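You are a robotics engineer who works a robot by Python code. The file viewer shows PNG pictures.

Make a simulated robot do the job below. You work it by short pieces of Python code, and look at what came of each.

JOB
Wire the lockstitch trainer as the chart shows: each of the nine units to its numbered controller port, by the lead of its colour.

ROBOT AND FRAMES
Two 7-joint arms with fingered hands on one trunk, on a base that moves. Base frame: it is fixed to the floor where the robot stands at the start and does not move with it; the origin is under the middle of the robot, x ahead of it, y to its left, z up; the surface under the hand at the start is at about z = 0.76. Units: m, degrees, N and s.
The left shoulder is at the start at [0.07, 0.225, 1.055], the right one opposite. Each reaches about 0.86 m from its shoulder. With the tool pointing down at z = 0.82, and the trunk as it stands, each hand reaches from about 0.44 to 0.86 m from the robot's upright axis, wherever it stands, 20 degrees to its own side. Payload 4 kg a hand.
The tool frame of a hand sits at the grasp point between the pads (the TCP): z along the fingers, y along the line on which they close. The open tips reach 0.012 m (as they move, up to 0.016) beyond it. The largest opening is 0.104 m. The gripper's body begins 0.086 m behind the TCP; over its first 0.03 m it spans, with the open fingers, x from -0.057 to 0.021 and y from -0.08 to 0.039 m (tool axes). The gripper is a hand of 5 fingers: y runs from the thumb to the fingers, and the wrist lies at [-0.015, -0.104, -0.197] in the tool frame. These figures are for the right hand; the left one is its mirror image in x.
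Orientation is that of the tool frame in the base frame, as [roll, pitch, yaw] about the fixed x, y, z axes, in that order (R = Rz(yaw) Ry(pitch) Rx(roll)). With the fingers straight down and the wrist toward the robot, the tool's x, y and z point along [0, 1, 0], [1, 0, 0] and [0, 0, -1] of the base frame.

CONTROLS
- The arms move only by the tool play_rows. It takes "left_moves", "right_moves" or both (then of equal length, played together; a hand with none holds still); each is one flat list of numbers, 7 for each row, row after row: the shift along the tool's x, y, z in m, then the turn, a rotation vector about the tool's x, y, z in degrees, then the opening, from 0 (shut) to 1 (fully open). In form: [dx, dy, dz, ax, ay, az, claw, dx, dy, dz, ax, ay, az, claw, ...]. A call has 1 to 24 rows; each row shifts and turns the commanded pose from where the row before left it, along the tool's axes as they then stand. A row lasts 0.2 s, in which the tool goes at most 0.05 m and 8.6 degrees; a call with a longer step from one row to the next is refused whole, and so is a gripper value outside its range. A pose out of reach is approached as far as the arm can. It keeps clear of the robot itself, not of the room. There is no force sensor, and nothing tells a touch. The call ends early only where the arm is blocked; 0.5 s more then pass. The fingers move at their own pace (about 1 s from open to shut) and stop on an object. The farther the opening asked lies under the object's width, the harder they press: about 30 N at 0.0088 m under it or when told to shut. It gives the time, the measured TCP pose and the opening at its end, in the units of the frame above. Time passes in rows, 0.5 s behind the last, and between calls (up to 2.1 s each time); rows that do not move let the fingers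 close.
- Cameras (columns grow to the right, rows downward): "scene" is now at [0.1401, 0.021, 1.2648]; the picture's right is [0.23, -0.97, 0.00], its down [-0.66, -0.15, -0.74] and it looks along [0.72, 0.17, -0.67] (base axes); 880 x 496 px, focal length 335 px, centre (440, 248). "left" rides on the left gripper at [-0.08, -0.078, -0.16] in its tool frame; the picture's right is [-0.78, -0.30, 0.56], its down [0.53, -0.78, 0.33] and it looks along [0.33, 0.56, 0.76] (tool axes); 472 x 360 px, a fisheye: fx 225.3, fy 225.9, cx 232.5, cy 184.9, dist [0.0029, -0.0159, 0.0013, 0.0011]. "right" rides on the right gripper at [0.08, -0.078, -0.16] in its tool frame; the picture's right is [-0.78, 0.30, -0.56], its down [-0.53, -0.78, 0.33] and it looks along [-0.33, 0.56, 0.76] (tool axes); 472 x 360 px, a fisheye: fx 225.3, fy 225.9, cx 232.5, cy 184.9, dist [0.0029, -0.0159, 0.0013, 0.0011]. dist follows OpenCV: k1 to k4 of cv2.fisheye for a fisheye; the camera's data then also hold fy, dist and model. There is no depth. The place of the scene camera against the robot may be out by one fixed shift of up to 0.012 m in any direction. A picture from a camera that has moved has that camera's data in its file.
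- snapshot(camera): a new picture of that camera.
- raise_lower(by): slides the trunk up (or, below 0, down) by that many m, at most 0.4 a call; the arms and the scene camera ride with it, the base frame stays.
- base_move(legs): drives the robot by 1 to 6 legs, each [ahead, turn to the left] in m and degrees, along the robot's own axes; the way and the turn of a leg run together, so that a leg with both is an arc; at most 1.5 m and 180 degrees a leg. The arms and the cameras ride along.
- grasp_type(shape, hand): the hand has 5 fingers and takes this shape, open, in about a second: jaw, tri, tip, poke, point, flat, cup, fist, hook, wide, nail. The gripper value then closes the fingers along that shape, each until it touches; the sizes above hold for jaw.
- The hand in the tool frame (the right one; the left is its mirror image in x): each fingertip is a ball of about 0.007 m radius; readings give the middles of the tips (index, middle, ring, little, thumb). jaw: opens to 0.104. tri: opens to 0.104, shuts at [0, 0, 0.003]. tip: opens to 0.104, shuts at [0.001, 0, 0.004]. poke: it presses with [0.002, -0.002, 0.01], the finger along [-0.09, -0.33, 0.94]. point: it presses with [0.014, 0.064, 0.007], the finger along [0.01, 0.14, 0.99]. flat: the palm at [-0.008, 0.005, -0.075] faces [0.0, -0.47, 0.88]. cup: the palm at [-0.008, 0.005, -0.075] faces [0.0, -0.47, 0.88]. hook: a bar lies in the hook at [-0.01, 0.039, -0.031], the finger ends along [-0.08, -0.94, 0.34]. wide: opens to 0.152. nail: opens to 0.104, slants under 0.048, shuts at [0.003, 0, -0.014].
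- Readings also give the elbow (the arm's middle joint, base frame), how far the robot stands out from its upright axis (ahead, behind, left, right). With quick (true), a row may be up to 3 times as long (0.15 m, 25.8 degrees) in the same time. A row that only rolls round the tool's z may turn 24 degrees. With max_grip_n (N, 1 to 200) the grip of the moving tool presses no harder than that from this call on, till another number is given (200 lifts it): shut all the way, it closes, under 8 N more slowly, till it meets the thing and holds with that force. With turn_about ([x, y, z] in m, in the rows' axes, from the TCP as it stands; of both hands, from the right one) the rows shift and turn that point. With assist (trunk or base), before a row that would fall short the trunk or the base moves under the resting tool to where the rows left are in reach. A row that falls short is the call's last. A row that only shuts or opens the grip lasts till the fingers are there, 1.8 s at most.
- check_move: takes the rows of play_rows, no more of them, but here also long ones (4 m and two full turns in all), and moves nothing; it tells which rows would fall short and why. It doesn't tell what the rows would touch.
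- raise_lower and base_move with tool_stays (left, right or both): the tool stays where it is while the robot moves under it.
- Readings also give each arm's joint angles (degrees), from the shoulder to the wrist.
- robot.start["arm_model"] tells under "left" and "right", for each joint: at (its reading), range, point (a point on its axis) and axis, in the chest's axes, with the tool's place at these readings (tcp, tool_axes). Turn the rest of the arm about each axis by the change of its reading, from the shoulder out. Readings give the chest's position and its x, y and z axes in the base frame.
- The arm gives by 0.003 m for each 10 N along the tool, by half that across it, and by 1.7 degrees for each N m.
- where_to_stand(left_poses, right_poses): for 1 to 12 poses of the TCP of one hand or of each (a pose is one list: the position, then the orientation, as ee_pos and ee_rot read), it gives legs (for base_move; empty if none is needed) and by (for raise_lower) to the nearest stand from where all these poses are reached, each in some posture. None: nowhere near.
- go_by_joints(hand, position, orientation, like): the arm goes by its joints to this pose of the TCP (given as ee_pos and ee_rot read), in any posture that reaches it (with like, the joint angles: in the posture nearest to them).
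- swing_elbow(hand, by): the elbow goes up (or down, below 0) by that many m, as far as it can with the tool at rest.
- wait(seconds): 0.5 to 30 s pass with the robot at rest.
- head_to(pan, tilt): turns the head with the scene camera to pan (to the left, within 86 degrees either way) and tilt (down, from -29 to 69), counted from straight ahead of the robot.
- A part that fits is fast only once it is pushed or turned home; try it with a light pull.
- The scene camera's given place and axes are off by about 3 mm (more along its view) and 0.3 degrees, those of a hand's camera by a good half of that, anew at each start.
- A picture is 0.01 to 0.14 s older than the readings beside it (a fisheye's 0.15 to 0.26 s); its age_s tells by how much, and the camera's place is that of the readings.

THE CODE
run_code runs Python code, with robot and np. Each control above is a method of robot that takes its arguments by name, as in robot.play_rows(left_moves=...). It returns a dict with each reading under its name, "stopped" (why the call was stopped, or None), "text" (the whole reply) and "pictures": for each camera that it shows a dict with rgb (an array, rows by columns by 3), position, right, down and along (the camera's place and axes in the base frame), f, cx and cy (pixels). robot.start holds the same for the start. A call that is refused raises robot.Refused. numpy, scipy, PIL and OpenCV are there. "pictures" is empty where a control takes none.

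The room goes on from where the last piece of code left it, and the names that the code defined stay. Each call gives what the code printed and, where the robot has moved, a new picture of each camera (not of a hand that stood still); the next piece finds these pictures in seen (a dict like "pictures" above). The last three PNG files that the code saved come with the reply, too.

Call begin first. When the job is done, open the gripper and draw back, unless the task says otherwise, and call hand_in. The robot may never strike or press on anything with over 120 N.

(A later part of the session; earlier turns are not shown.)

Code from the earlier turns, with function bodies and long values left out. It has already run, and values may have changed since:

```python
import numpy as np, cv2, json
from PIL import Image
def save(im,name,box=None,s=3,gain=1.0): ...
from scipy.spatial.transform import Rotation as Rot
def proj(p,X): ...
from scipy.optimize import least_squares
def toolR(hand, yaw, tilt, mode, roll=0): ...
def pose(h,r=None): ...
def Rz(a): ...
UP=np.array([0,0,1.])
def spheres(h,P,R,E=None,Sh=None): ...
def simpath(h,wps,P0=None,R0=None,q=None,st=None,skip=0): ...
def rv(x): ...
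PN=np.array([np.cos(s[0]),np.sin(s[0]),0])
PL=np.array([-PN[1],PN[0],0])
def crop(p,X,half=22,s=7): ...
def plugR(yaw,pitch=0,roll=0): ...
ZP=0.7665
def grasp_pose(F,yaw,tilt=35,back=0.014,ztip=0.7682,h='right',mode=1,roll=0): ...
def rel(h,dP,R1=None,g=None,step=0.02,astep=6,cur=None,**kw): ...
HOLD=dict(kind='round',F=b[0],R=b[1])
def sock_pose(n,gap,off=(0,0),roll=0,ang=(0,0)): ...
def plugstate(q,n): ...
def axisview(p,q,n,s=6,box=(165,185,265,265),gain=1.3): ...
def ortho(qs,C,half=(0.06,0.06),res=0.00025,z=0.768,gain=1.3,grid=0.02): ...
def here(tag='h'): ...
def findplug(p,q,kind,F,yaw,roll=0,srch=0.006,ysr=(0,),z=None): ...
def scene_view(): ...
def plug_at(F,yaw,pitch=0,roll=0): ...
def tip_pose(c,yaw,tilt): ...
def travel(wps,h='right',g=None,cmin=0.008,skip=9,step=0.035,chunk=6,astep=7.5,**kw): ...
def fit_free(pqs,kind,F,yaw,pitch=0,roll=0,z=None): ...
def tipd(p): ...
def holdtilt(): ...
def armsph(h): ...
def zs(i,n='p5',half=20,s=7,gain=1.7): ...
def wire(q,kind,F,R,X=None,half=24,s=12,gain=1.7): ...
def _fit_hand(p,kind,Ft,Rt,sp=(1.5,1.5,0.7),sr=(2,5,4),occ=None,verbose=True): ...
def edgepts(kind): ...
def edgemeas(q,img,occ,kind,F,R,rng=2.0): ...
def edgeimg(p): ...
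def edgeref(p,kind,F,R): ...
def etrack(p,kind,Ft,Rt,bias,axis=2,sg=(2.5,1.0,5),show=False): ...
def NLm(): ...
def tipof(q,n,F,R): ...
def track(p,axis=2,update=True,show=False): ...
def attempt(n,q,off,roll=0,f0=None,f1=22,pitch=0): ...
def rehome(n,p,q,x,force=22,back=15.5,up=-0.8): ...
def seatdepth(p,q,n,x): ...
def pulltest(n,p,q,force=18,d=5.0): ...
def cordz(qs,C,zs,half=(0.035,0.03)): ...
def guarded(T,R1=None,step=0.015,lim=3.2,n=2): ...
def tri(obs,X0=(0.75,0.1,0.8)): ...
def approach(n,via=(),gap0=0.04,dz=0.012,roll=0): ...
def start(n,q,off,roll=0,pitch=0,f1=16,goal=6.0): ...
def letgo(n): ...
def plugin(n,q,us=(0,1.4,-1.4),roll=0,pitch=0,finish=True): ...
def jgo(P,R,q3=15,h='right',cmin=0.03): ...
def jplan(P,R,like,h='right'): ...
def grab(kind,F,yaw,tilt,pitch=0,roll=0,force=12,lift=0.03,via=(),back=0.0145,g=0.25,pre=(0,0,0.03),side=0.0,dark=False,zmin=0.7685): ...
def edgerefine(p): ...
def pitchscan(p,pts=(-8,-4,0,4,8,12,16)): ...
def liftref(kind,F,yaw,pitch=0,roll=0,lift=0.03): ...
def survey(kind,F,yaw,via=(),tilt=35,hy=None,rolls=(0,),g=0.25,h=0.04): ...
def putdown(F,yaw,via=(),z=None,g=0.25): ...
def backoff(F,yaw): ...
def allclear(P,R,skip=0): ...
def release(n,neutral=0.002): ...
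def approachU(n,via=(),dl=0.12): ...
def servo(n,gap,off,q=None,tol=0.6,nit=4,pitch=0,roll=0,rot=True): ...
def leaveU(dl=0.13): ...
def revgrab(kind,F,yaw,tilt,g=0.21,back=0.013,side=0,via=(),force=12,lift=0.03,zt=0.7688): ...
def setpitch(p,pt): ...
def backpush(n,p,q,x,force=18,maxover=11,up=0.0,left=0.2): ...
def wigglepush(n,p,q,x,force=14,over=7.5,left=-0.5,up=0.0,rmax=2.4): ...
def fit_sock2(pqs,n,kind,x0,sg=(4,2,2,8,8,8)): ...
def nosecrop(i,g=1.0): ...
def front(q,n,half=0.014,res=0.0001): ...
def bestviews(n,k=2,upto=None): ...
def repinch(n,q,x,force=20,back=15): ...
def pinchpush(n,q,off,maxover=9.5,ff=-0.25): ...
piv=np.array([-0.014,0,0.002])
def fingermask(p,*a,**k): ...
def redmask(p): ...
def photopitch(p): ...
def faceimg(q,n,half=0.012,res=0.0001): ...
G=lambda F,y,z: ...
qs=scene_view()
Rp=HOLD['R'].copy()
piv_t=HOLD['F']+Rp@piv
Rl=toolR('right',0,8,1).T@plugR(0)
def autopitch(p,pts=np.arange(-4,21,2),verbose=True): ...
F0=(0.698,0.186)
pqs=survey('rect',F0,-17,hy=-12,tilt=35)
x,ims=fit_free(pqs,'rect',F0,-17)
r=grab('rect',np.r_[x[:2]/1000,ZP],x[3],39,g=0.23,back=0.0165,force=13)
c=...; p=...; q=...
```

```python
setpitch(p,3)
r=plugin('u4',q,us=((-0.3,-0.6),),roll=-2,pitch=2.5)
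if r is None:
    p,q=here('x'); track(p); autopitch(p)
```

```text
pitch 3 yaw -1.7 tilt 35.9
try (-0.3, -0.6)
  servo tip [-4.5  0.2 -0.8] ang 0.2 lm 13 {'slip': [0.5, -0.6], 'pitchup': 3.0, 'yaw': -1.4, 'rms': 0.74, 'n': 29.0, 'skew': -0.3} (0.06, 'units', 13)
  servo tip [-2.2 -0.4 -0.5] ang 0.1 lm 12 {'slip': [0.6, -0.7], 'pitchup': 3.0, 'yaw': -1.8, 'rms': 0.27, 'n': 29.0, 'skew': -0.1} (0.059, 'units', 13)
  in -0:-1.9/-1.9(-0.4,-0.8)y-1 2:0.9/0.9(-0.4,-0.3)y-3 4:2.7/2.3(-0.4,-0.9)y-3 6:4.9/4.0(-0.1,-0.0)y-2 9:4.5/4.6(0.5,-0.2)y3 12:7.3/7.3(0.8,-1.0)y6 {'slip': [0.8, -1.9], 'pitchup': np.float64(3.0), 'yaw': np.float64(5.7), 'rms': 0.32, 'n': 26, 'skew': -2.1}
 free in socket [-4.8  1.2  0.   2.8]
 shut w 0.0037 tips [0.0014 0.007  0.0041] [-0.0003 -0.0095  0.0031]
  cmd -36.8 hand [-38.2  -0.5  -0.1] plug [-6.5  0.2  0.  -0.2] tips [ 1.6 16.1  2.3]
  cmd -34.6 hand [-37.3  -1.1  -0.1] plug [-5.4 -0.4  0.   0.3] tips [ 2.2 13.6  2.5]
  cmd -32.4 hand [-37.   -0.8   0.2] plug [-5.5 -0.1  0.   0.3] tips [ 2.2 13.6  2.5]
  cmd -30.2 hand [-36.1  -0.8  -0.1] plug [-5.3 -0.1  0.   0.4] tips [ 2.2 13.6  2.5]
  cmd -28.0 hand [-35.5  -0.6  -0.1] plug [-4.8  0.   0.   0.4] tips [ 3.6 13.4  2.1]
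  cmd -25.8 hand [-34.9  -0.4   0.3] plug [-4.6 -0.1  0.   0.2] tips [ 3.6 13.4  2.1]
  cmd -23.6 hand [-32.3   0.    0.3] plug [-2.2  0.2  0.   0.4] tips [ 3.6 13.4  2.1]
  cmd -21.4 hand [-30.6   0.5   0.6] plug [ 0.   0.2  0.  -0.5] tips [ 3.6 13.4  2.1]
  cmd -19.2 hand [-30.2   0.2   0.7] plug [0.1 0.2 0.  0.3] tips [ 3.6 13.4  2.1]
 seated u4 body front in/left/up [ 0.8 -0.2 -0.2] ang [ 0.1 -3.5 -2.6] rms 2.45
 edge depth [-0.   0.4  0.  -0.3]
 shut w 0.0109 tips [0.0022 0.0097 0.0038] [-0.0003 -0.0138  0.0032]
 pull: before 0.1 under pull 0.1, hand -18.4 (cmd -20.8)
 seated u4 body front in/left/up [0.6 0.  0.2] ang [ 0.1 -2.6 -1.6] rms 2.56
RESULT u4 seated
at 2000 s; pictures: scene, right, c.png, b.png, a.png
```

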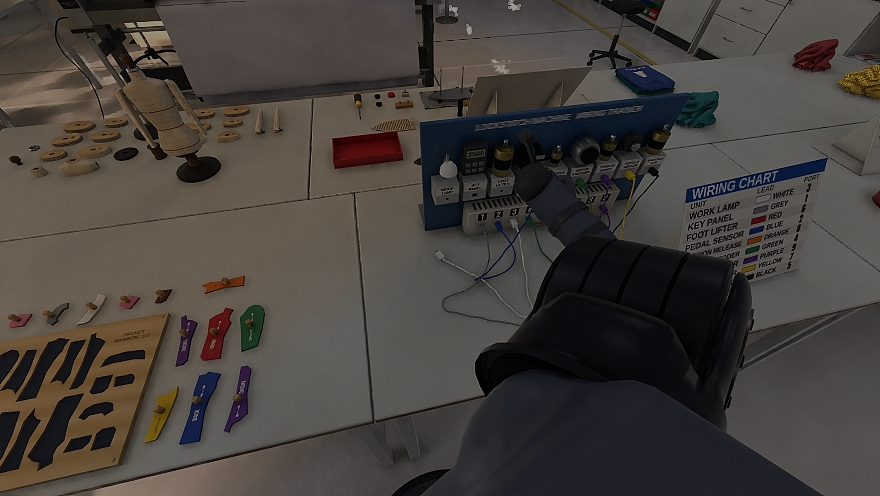

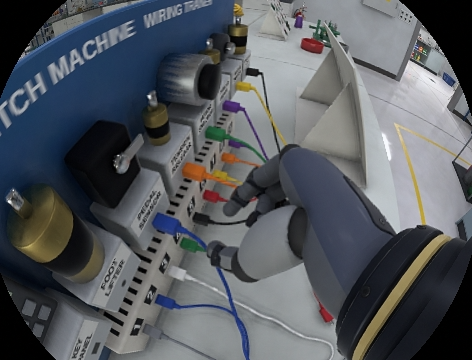

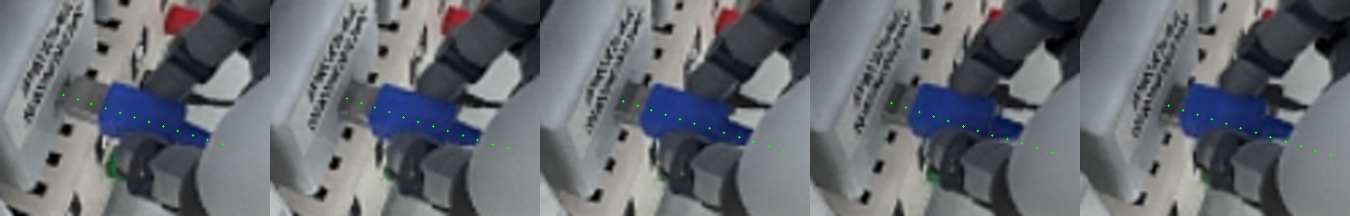

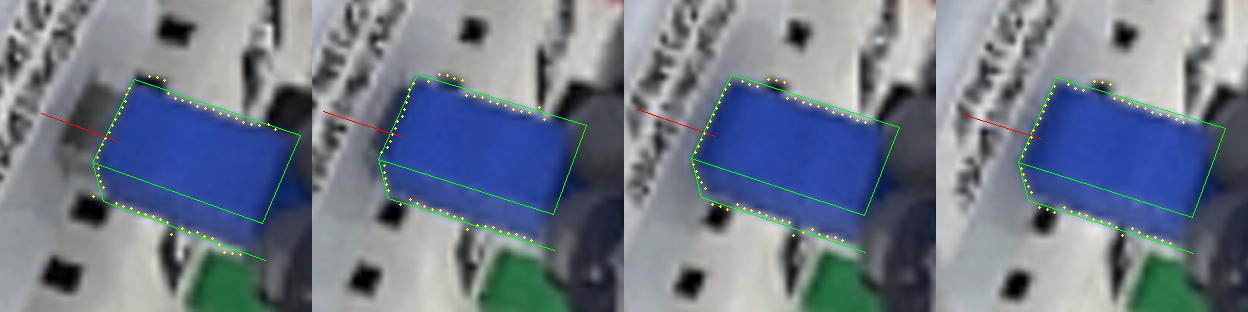

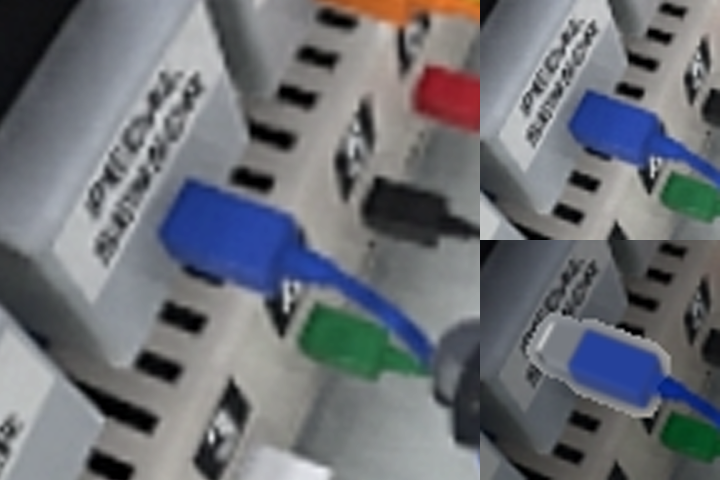

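```python
P,R=pose('right')
travel([(P+UP*0.015-PN*0.04+PL*0.01,R),tip_pose((0.63,0.19,0.93),35,33),tip_pose((0.58,0.15,0.87),90,33)]); p1,q1=here('o1')
Image.fromarray(ortho([q1],(0.62,0.22),(0.2,0.2),0.00045,grid=0.05,gain=1.1)).save('b.png'); save(p1['rgb'],'a.png',None,2,1.15)
F,yw,im=findplug(p1,q1,'round',(0.586,0.19),138,ysr=(-8,0,8)); Image.fromarray(im).save('c.png')
```

```text
travel err [-0.4 -3.6  0.7] q [-53, 22, 60, 86, 103, -53, -27] clear (0.136, 'table', 9)
 plug [587.1 190.4 137.1] sd [0.16 0.17 0.38] rms 1.1
at 2005 s; pictures: scene, right, b.png, a.png, c.png
```

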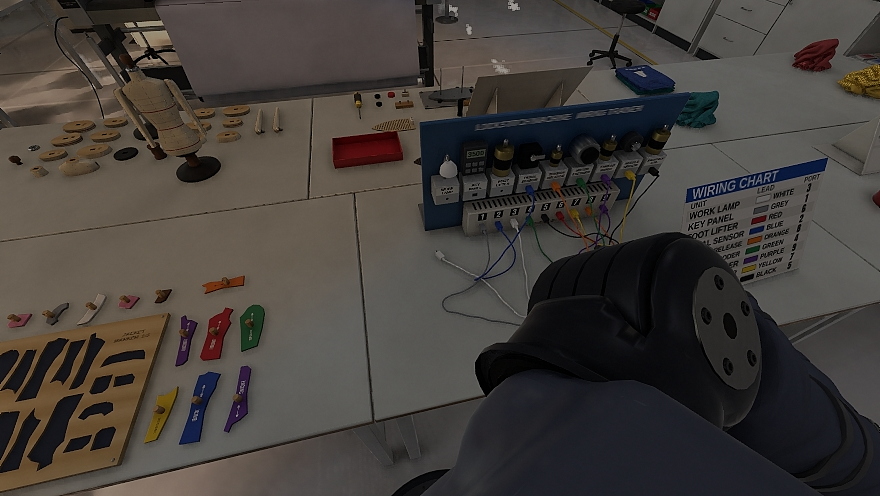

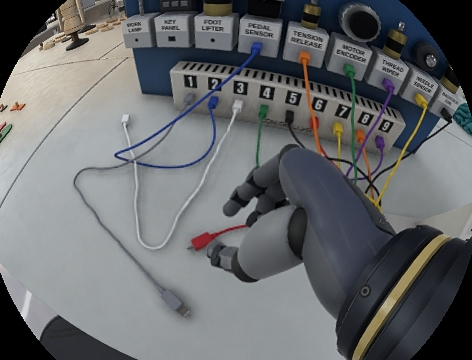

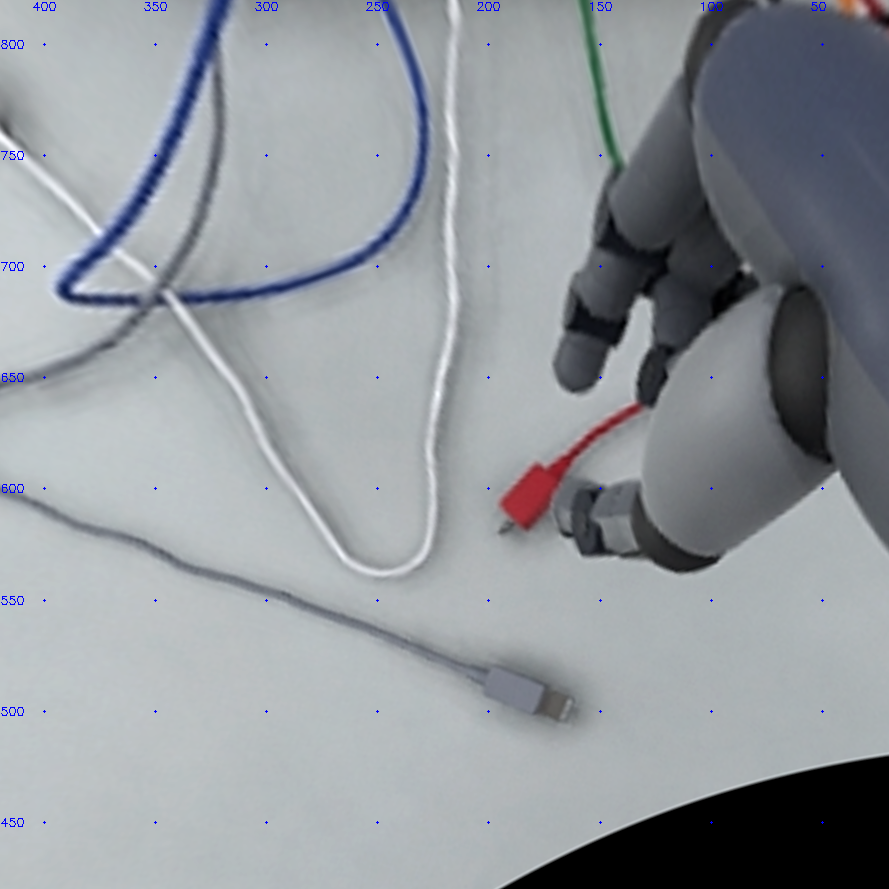

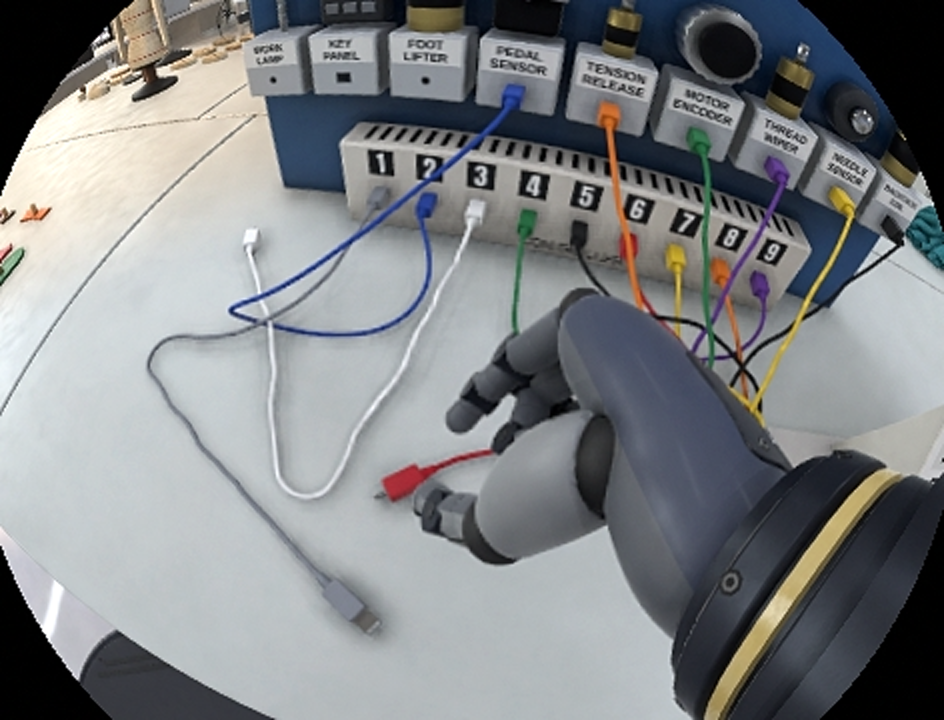

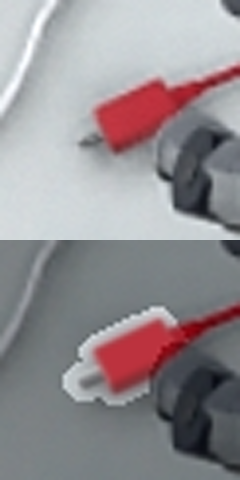

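```python
STR={'orange':[(0.83,0.11,0.925),(0.78,0.095,0.90),(0.70,0.04,0.81),(0.63,0.0,0.77)],'green':[(0.835,0.037,0.925),(0.77,0.03,0.88),(0.66,0.02,0.775)],'blue':[(0.82,0.185,0.925),(0.78,0.21,0.89),(0.72,0.30,0.82),(0.68,0.37,0.775)]}
def cordclear(P,R):
    X,rad=spheres('right',P,R); o={}
    for n,pl in STR.items():
        pl=np.array(pl); Q=np.vstack([np.linspace(a,b,12) for a,b in zip(pl[:-1],pl[1:])]); d=np.linalg.norm(X[:,None]-Q[None],axis=-1).min(1)-rad; o[n]=(round(float(d.min()),3),int(d.argmin()))
    return o
for yw_,t in ((137,37),(137,33),(120,37)):
    P,R=grasp_pose(np.array([0.587,0.190,ZP]),yw_,t); print(yw_,t,cordclear(P,R),allclear(P,R,9),simpath('right',[(P+UP*0.03,R),(P,R)],skip=9))
print(np.round(spheres('right',P,R)[0],3).tolist(),spheres('right',P,R)[1])
```

```text
137 37 {'orange': (0.057, 11), 'green': (0.062, 11), 'blue': (0.116, 3)} {'table': (0.029, 9)} {'ok': np.True_, 'margin': 17, 'jump': 17, 'clear': (0.029, 'table', 9), 'q': array([-12.,  48.,  31.,  20., 103., -89., -82.])}
137 33 {'orange': (0.067, 11), 'green': (0.072, 11), 'blue': (0.116, 3)} {'table': (0.034, 9)} {'ok': np.True_, 'margin': 14, 'jump': 11, 'clear': (0.034, 'table', 9), 'q': array([-22.,  46.,  34.,  35., 106., -83., -78.])}
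120 37 {'orange': (0.067, 10), 'green': (0.074, 10), 'blue': (0.132, 3)} {'table': (0.029, 9)} {'ok': np.True_, 'margin': 18, 'jump': 10, 'clear': (0.029, 'table', 9), 'q': array([-29.,  40.,  41.,  42., 110., -76., -66.])}
[[0.609, 0.186, 0.768], [0.579, 0.169, 0.768], [0.634, 0.18, 0.797], [0.64, 0.159, 0.83], [0.574, 0.143, 0.795], [0.577, 0.119, 0.829], [0.629, 0.169, 0.781], [0.632, 0.153, 0.775], [0.639, 0.132, 0.773], [0.643, 0.114, 0.807], [0.623, 0.109, 0.842], [0.592, 0.063, 0.874], [0.57, 0.011, 0.919], [0.538, 0.102, 0.959], [0.558, 0.08, 0.923]] [0.008 0.008 0.011 0.016 0.012 0.02  0.01  0.009 0.009 0.018 0.04  0.042 0.048 0.022 0.015]
at 2005 s; pictures: none, as the robot has not moved
```

```python
pqs=survey('round',F,yw,hy=120,tilt=33)
x,ims=fit_free(pqs,'round',F,yw); x2,_=fit_free(pqs,'side',F,yw,z=0.7675); Image.fromarray(np.hstack(ims)).save('c.png')
r=grab('round',np.r_[x[:2]/1000,ZP],x[3],36,g=0.23,back=0.0165,force=13)
if r:
    p,q=r; autopitch(p)
```

```text
travel err [ 0.6  0.6 -1.3] q [-38, 40, 52, 48, 109, -79, -63] clear (0.059, 'chart', 12)
 travel err [1.1 1.3 1.4] q [-32, 42, 48, 46, 106, -77, -62] clear (0.056, 'chart', 12)
 free fit [587.9 190.5 766.1 135.9   1.4  -2. ] sd [0.1 0.2 0.4 0.4 0.8 0.8] rms 1.32
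 free fit [588.1 190.6 766.4 137.5  -2.4  -1.8] sd [0.1 0.2 0.4 0.4 0.7 0.6] rms 1.7
 travel err [-3.  -0.1 -1.3] q [-21, 46, 38, 34, 103, -87, -75] clear (0.045, 'table', 9)
 refit [587.9 190.3 136.6] rms 1.66
 off [ 0.2 -0.7  1.1]
 off [0.3 0.2 0.8]
 shut w 0.0114 tips [0.0014 0.0119 0.0044] [ 0.0006 -0.0138  0.0036]
 refit [587.7 190.4 136.8] rms 2.39
 tips rel. plug [[-15.3, -12.9, 2.3], [-16.4, 12.8, 2.5]]
 in hand d [ 0.3 -0.3 -0.1  0.7  0.1  0.3] sd [0.1 0.1 0.1 0.5 0.3 0.3] rms 2.52
 edge refine [-0.6  0.3 -0.3] 0.2
 bias [-0.4 -0.2 -0.5 -0.4  0.1]
 hold F [12.2 -1.  15.2] tilt 36.2
 autopitch 0.5 rms 0.12 yaw -0.0 skew 1.1 | 0.23 0.15 0.12 0.13 0.18 0.24 0.31 0.39 0.47 0.53 0.60 0.67 0.76
at 2018 s; pictures: scene, right, c.png, b.png, a.png
```

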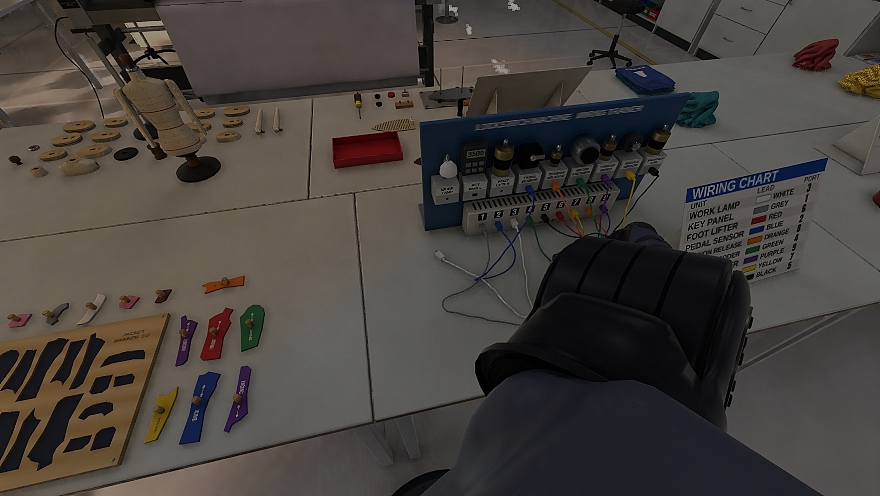

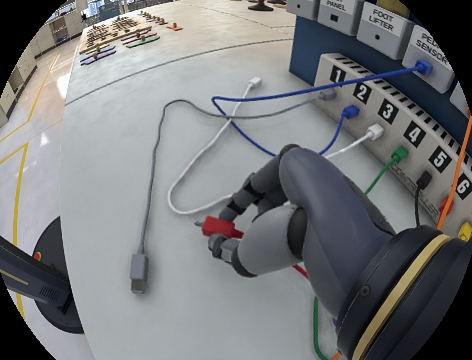

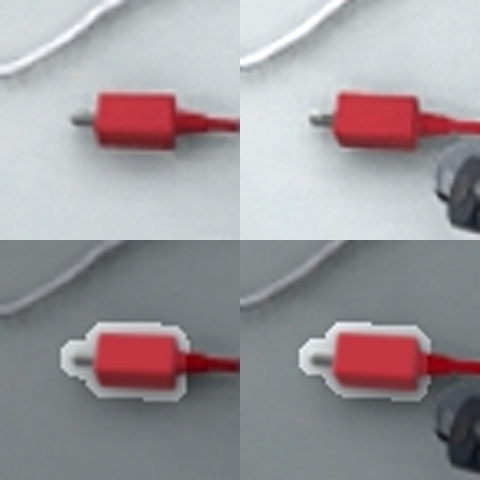

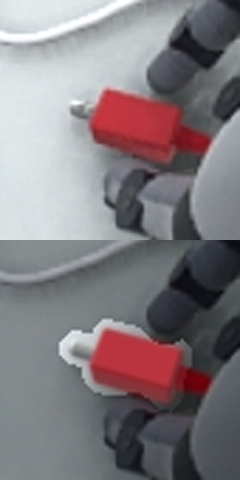

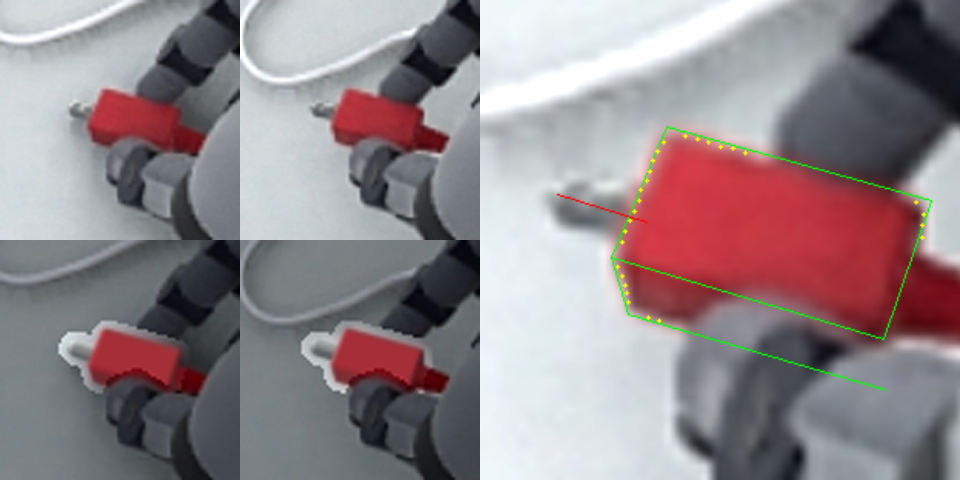

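```python
travel([plug_at((0.585,0.28,0.81),115),plug_at((0.61,0.29,0.85),75),plug_at((0.645,0.275,0.89),30)],step=0.02,chunk=8)
p,q=here('c'); F,R,inf,im=track(p,show=True); print(inf); autopitch(p)
save(p['rgb'],'a.png',(60,0,400,300),3.4,1.15); qs=scene_view(); save(qs['rgb'],'b.png',(420,160,700,340),4,1.5)
```

```text
travel err [0.2 0.4 0.5] q [-24, -9, 51, 124, -3, -54, 70] clear (0.095, 'table', 9)
{'slip': [0.4, -0.2], 'pitchup': np.float64(0.0), 'yaw': np.float64(2.0), 'rms': 0.13, 'n': 28, 'skew': -0.2}
 autopitch 0.8 rms 0.14 yaw 2.5 skew -0.2 | 0.26 0.17 0.14 0.15 0.19 0.24 0.33 0.39 0.42 0.44 0.41 0.53 0.50
 loc sc n 21 shift [ 0.   0.3 -0.8] [-0.01 -0.03 -0.02] sd [1.66 1.4  1.58] res 0.04
at 2023 s; pictures: scene, right, a.png, b.png
```

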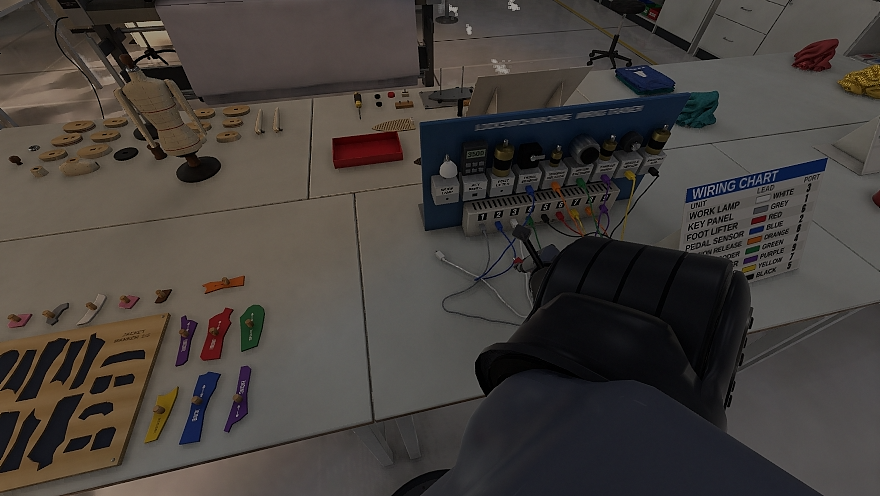

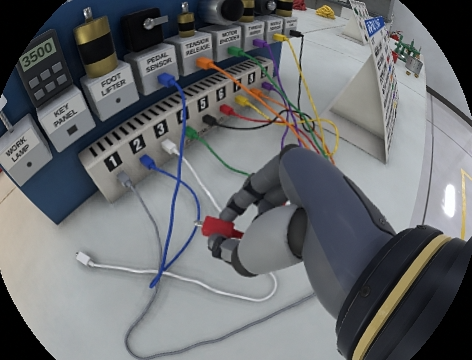

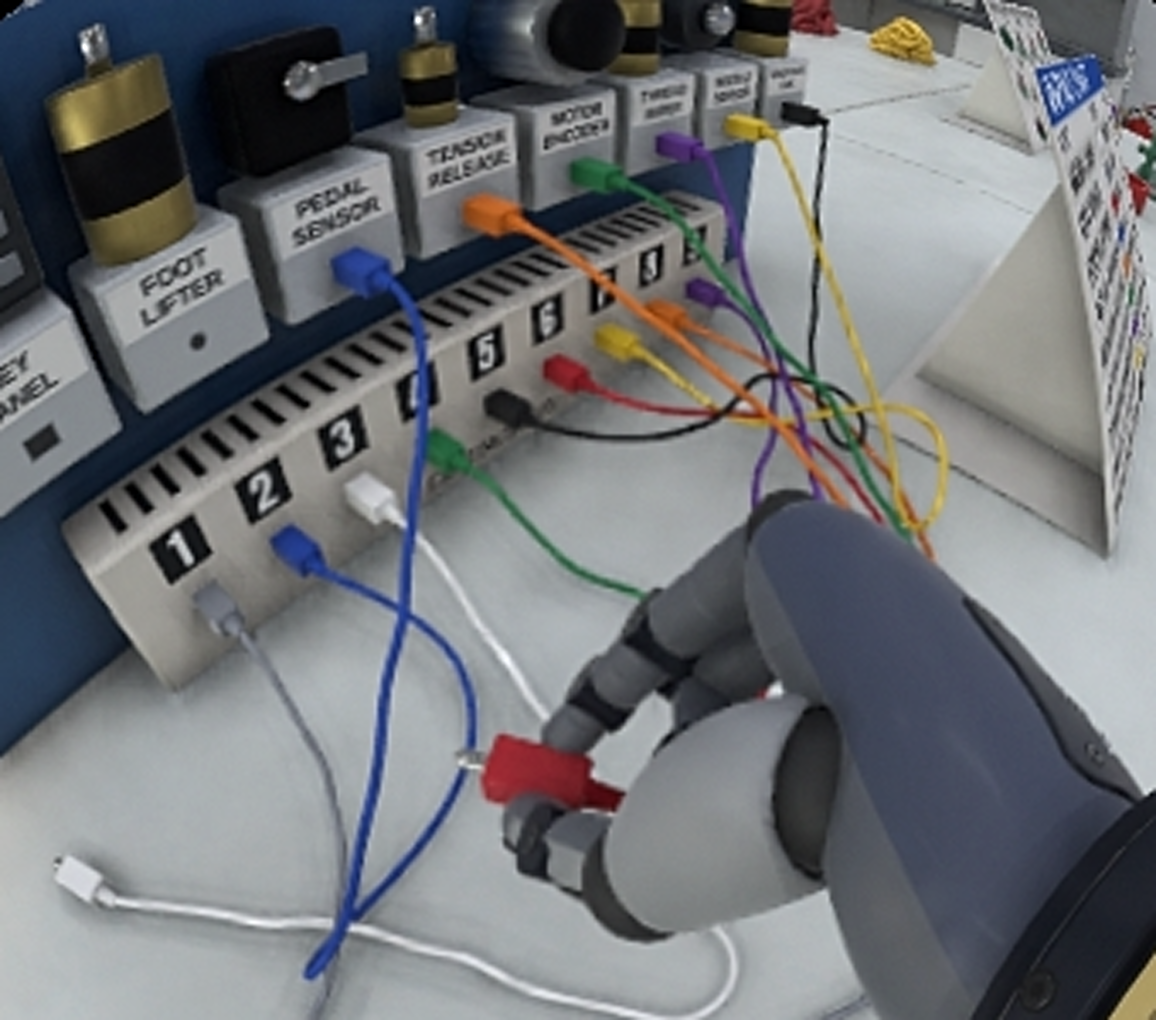

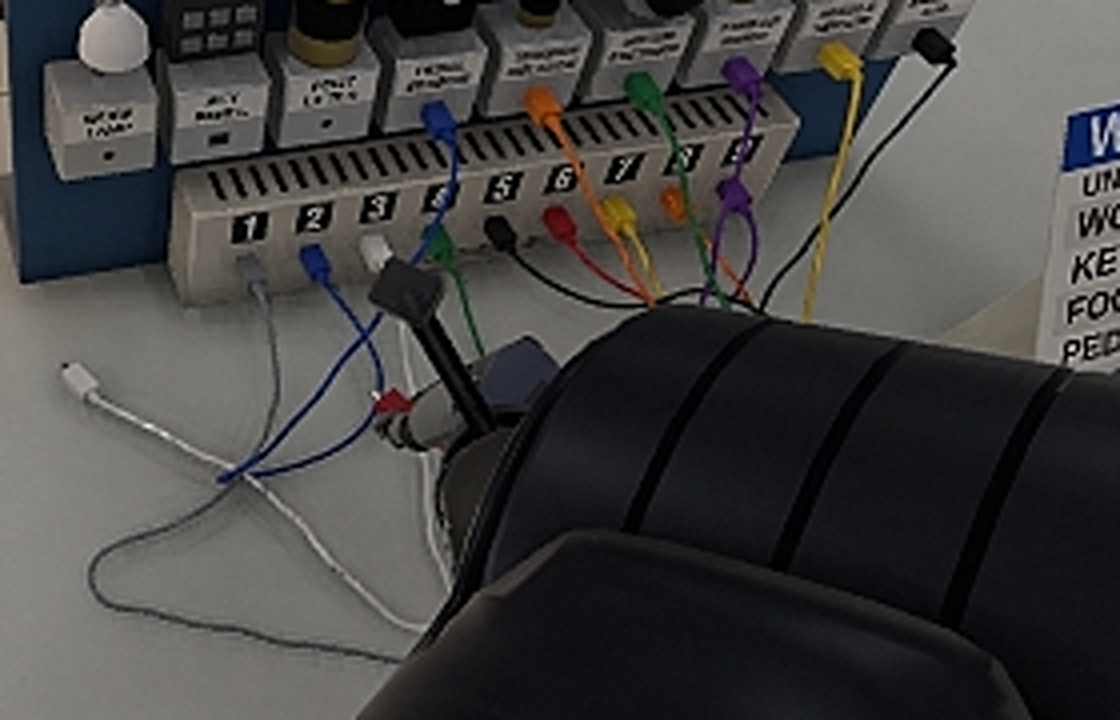

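```python
P1,R1=sock_pose('u3',0.035); P2,R2=sock_pose('u3',0.014)
travel([plug_at((0.71,0.28,0.94),12),(P1+UP*0.018+PL*0.012,R1),(P2,R2)],step=0.025,chunk=12)
p,q=here('pre'); F,R,inf,im=track(p,show=True); print(inf); plugstate(q,'u3'); pt,_=autopitch(p); _,c=photopitch(p)
Image.fromarray(np.hstack([axisview(p,q,'u3',4,(160,170,280,290)),cv2.resize(im,(480,480)),c[2]])).save('c.png')
```

```text
travel err [ 0.1  2.4 -0. ] q [4, 17, 37, 96, -29, -79, 104] clear (0.065, 'lamp', 13)
{'slip': [0.7, -0.3], 'pitchup': np.float64(0.0), 'yaw': np.float64(1.9), 'rms': 0.47, 'n': 28, 'skew': 0.4}
 tip in/left/up [-12.7   1.1  -0.7] yaw/pitch/roll [ 0.1 -0.1  0.2]
 autopitch 12.1 rms 0.28 yaw 6.5 skew 0.4 | 0.56 0.52 0.43 0.42 0.38 0.36 0.37 0.38 0.28 0.32 0.37 0.41 0.45
 in hand d [ 0.7  0.1 -0.1  4.  -6.1 -1. ] sd [0.1 0.2 0.4 1.2 0.9 0.4] rms 2.72
 photo: roll 4.1 pitchup 6.0 yaw 0.9
at 2027 s; pictures: scene, right, c.png
```

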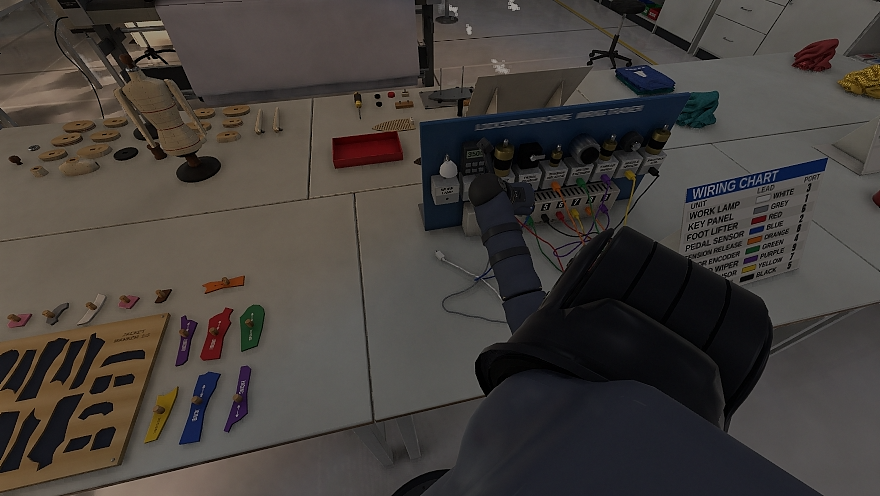

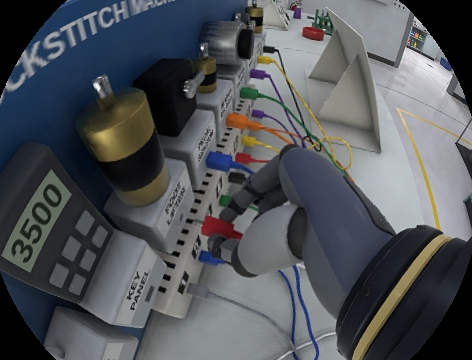

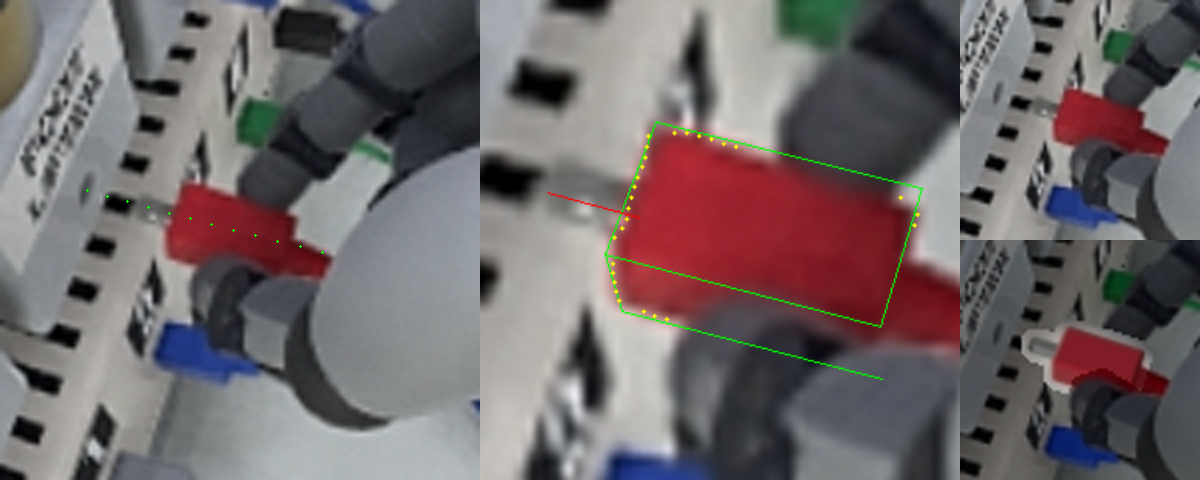

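```python
setpitch(p,3)
r=plugin('u3',q,us=((-0.2,-0.4),),pitch=2)
if r is None:
    p,q=here('x'); track(p); autopitch(p); photopitch(p)
```

```text
pitch 3 yaw 2.6 tilt 33.1
try (-0.2, -0.4)
  servo tip [-5.3 -1.1 -0. ] ang 1.1 lm 10 {'slip': [1.1, -1.2], 'pitchup': 3.0, 'yaw': 3.7, 'rms': 0.79, 'n': 28.0, 'skew': -0.6} (0.052, 'units', 13)
  servo tip [-2.5  0.1  0.9] ang 3.2 lm 8 {'slip': [1.2, -0.9], 'pitchup': 3.0, 'yaw': -0.5, 'rms': 0.94, 'n': 28.0, 'skew': 1.3} (0.051, 'units', 13)
  in -0:-0.9/-0.9(-0.7,-0.8)y-6 2:0.9/0.9(-2.0,0.2)y-8 4:2.5/1.7(-2.6,-0.5)y-9 6:3.2/2.3(-2.5,-0.4)y-9 8:4.4/2.7(-3.0,-1.2)y-9 10:9.7/7.3(-2.6,-0.1)y-8 {'slip': [-0.8, -0.3], 'pitchup': np.float64(3.0), 'yaw': np.float64(-8.0), 'rms': 0.85, 'n': 26, 'skew': 7.4}
 free in socket [2.2 5.1 0.  0.8]
RESULT u3 started
at 2047 s; pictures: scene, right, c.png, a.png
```

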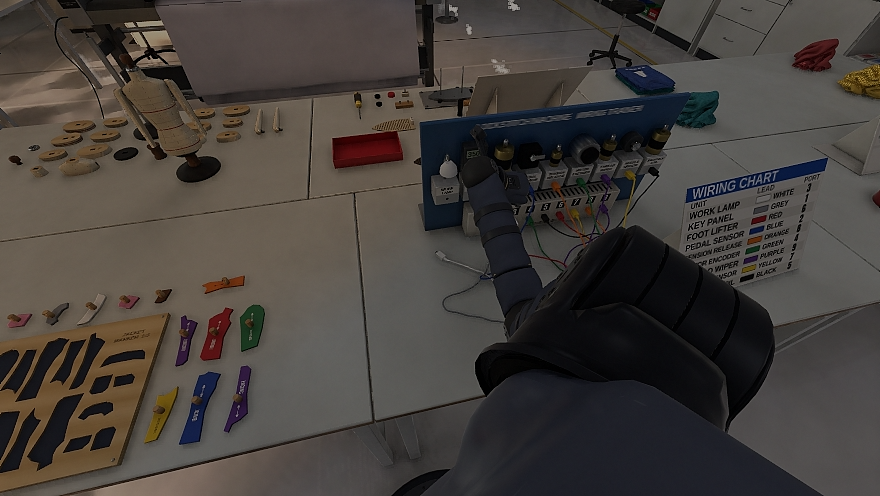

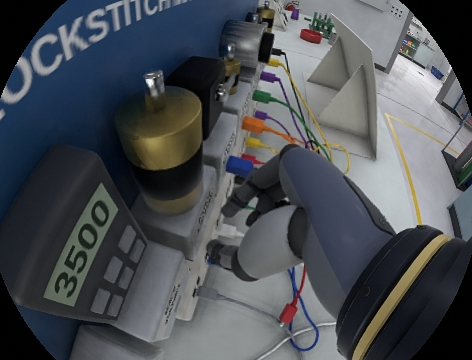

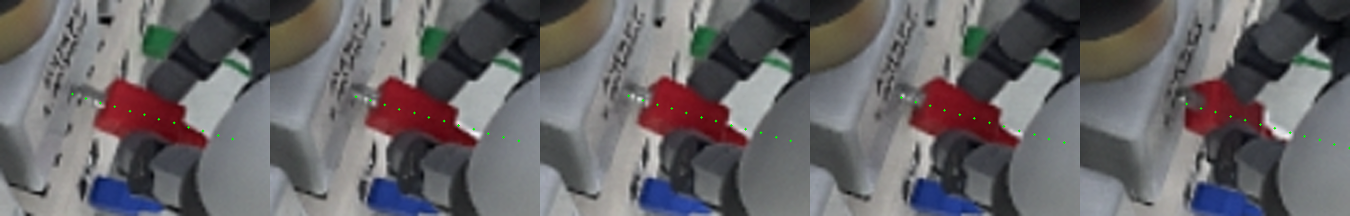

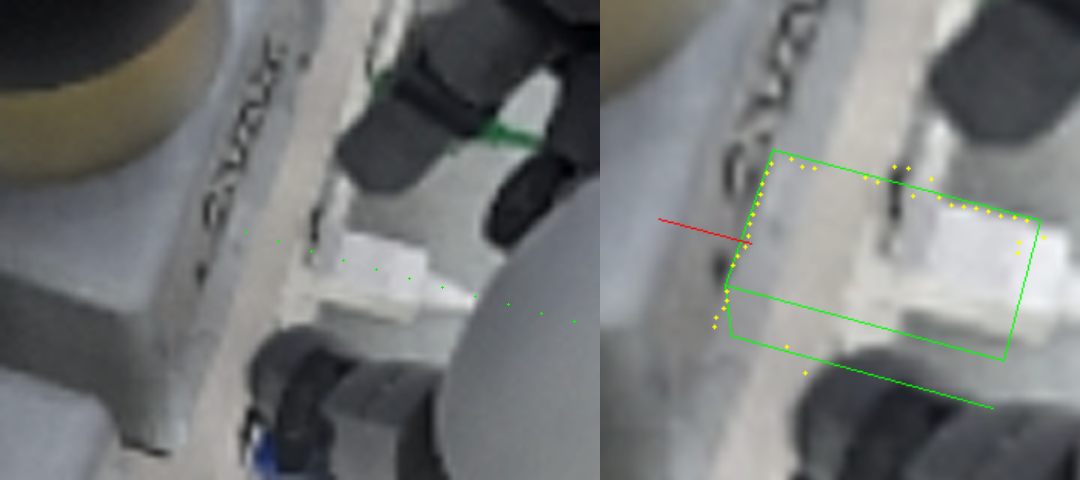

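```python
rel('right',-PN*0.04+UP*0.02,step=0.015)
P,R=pose('right')
travel([tip_pose((0.70,0.28,0.95),10,33)]); p1,q1=here('o1')
travel([tip_pose((0.62,0.25,0.90),35,33)]); p2,q2=here('o2')
save(p1['rgb'],'a.png',None,2.2,1.15); save(p2['rgb'],'b.png',None,2.2,1.15)
qs=scene_view(); save(qs['rgb'],'c.png',(420,160,700,340),4,1.5)
```

```text
travel err [ 0.9  0.1 -0.4] q [-13, 12, 36, 122, -21, -89, 100] clear (0.157, 'lamp', 13)
 travel err [-1.1  0.7  1.3] q [-48, 13, 39, 126, 0, -54, 99] clear (0.167, 'table', 9)
 loc sc n 20 shift [-0.6  0.2 -0.8] [-0.02 -0.05 -0.  ] sd [1.66 1.38 1.58] res 0.05
at 2052 s; pictures: scene, right, a.png, b.png, c.png
```

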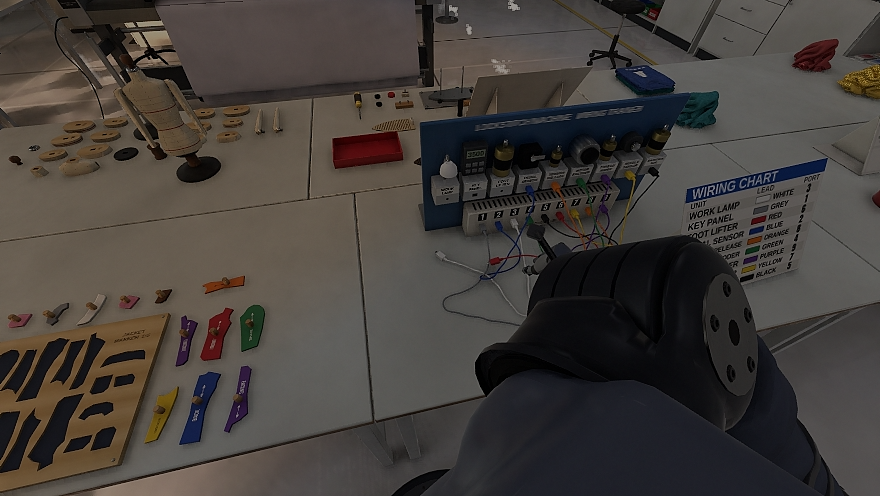

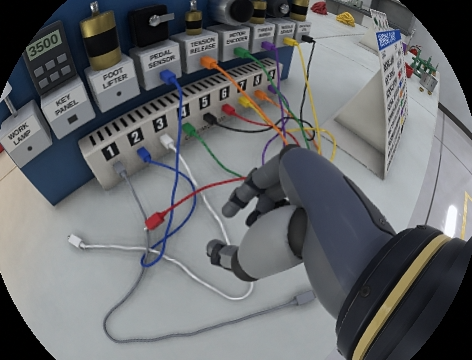

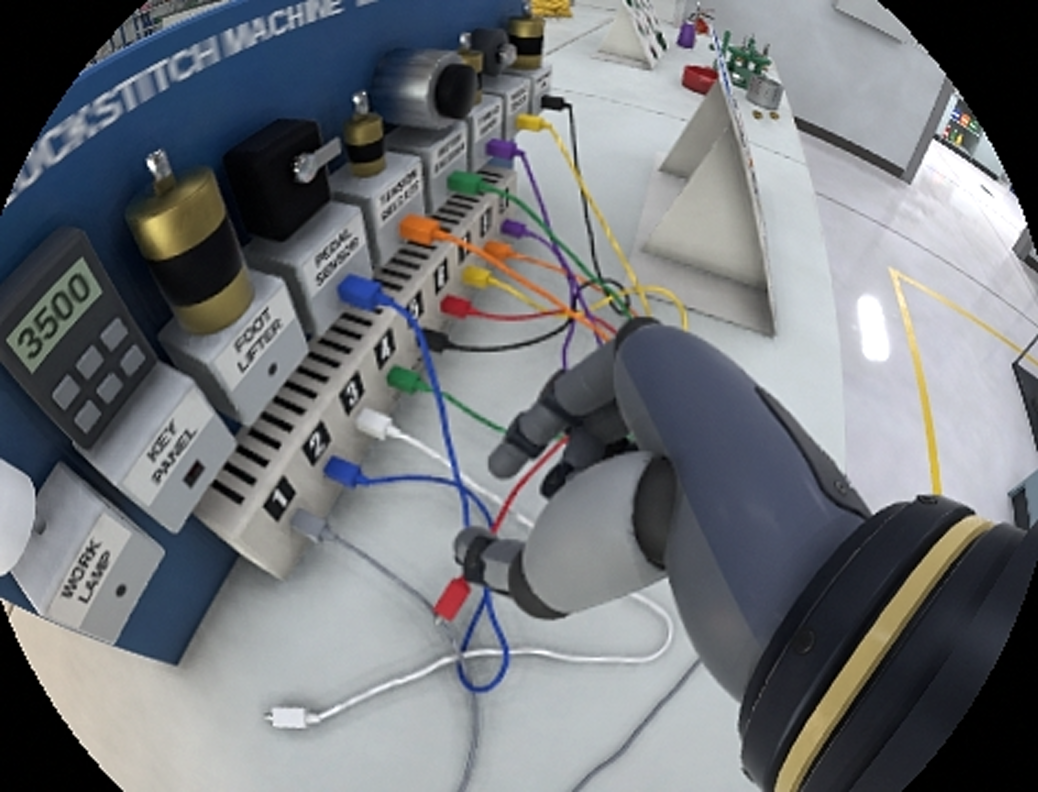

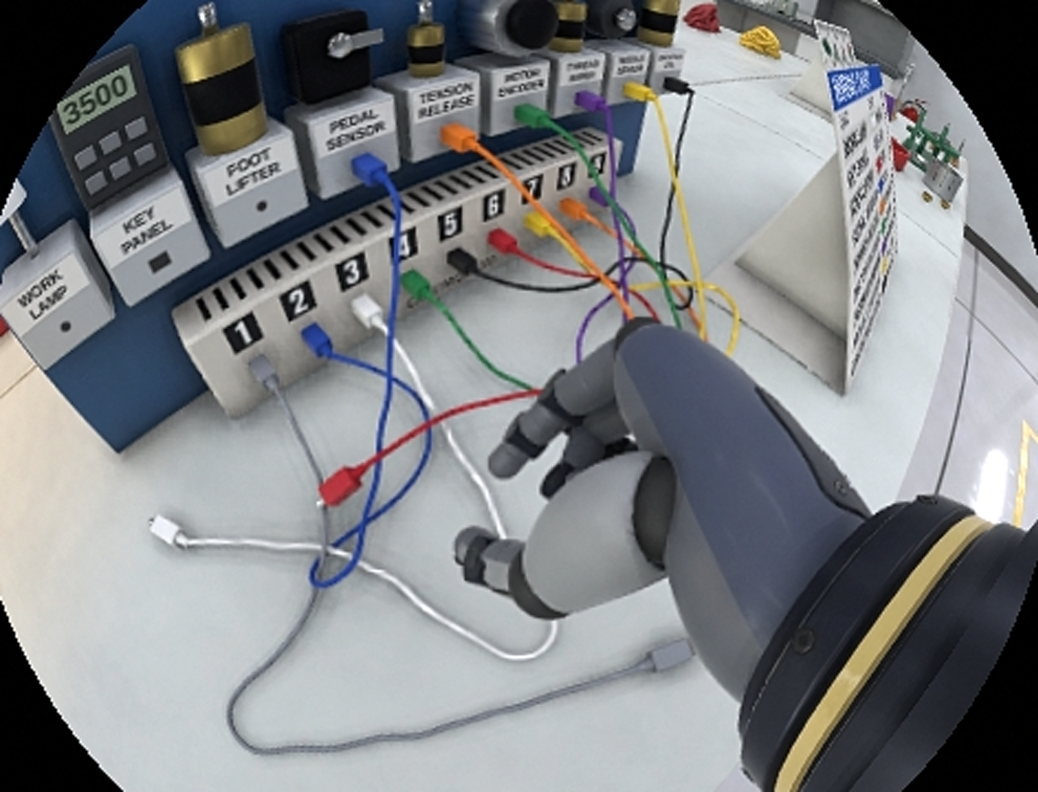

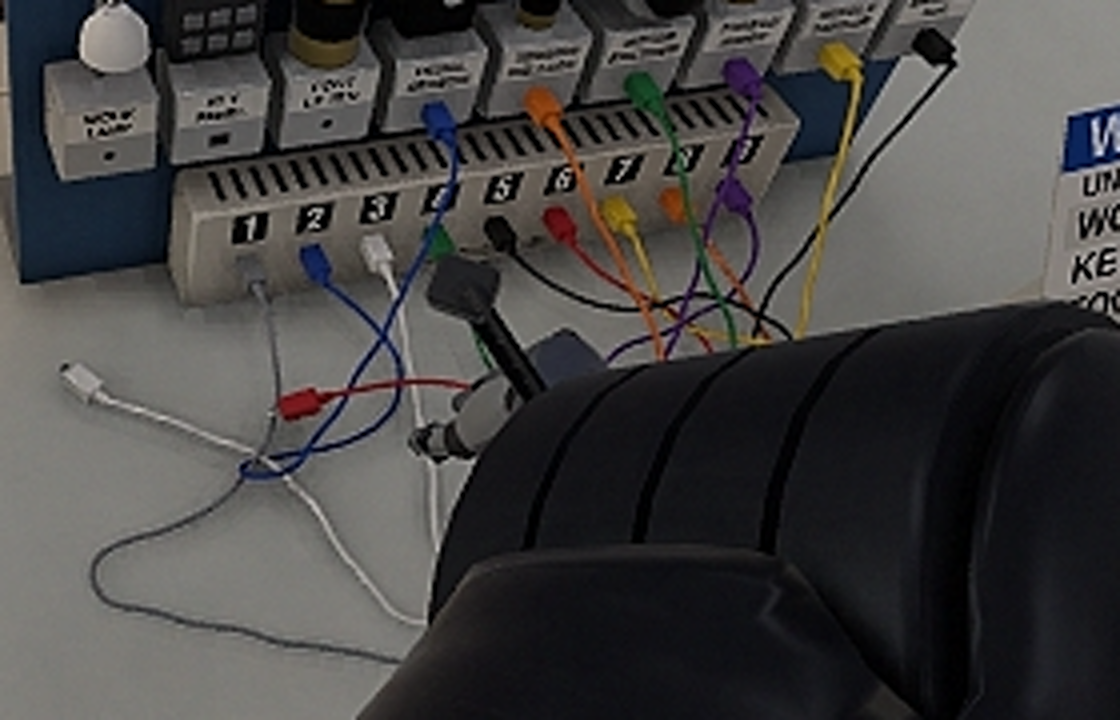

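```python
def ray(q,uv):
    f=lambda x:proj(q,np.array([x[0],x[1],0.78]))-uv
    x=least_squares(f,[0.7,0.3]).x; d=np.r_[x,0.78]-q['position']; return q['position'],d/np.linalg.norm(d)
def tri(obs):
    A=np.zeros((3,3)); b=np.zeros(3)
    for q,uv in obs:
        o,d=ray(q,np.array(uv,float)); M=np.eye(3)-np.outer(d,d); A+=M; b+=M@o
    return np.linalg.solve(A,b)
s=lambda a:(np.array(a)+0.5)/2.2-0.5; sc=lambda a:(np.array(a)+0.5)/4-0.5+[420,160]
ctr=tri([(q1,s((452,599))),(q2,s((340,486))),(qs,sc((299,405)))]); tip=tri([(q1,s((439,622))),(q2,s((319,503))),(qs,sc((273,412)))])
print(np.round(ctr,4),np.round(tip,4)); d=tip-ctr; print(np.degrees(np.arctan2(d[1],d[0])),np.degrees(np.arcsin(-d[2]/np.linalg.norm(d))))
Image.fromarray(np.hstack([np.clip(crop(qq,ctr,30,8)*1.25,0,255).astype(np.uint8) for qq in (q1,q2)])).save('a.png')
```

```text
[0.7214 0.2942 0.7936] [0.7216 0.3119 0.7886]
89.15850278410414 15.651888981663909
at 2052 s; pictures: a.png
```

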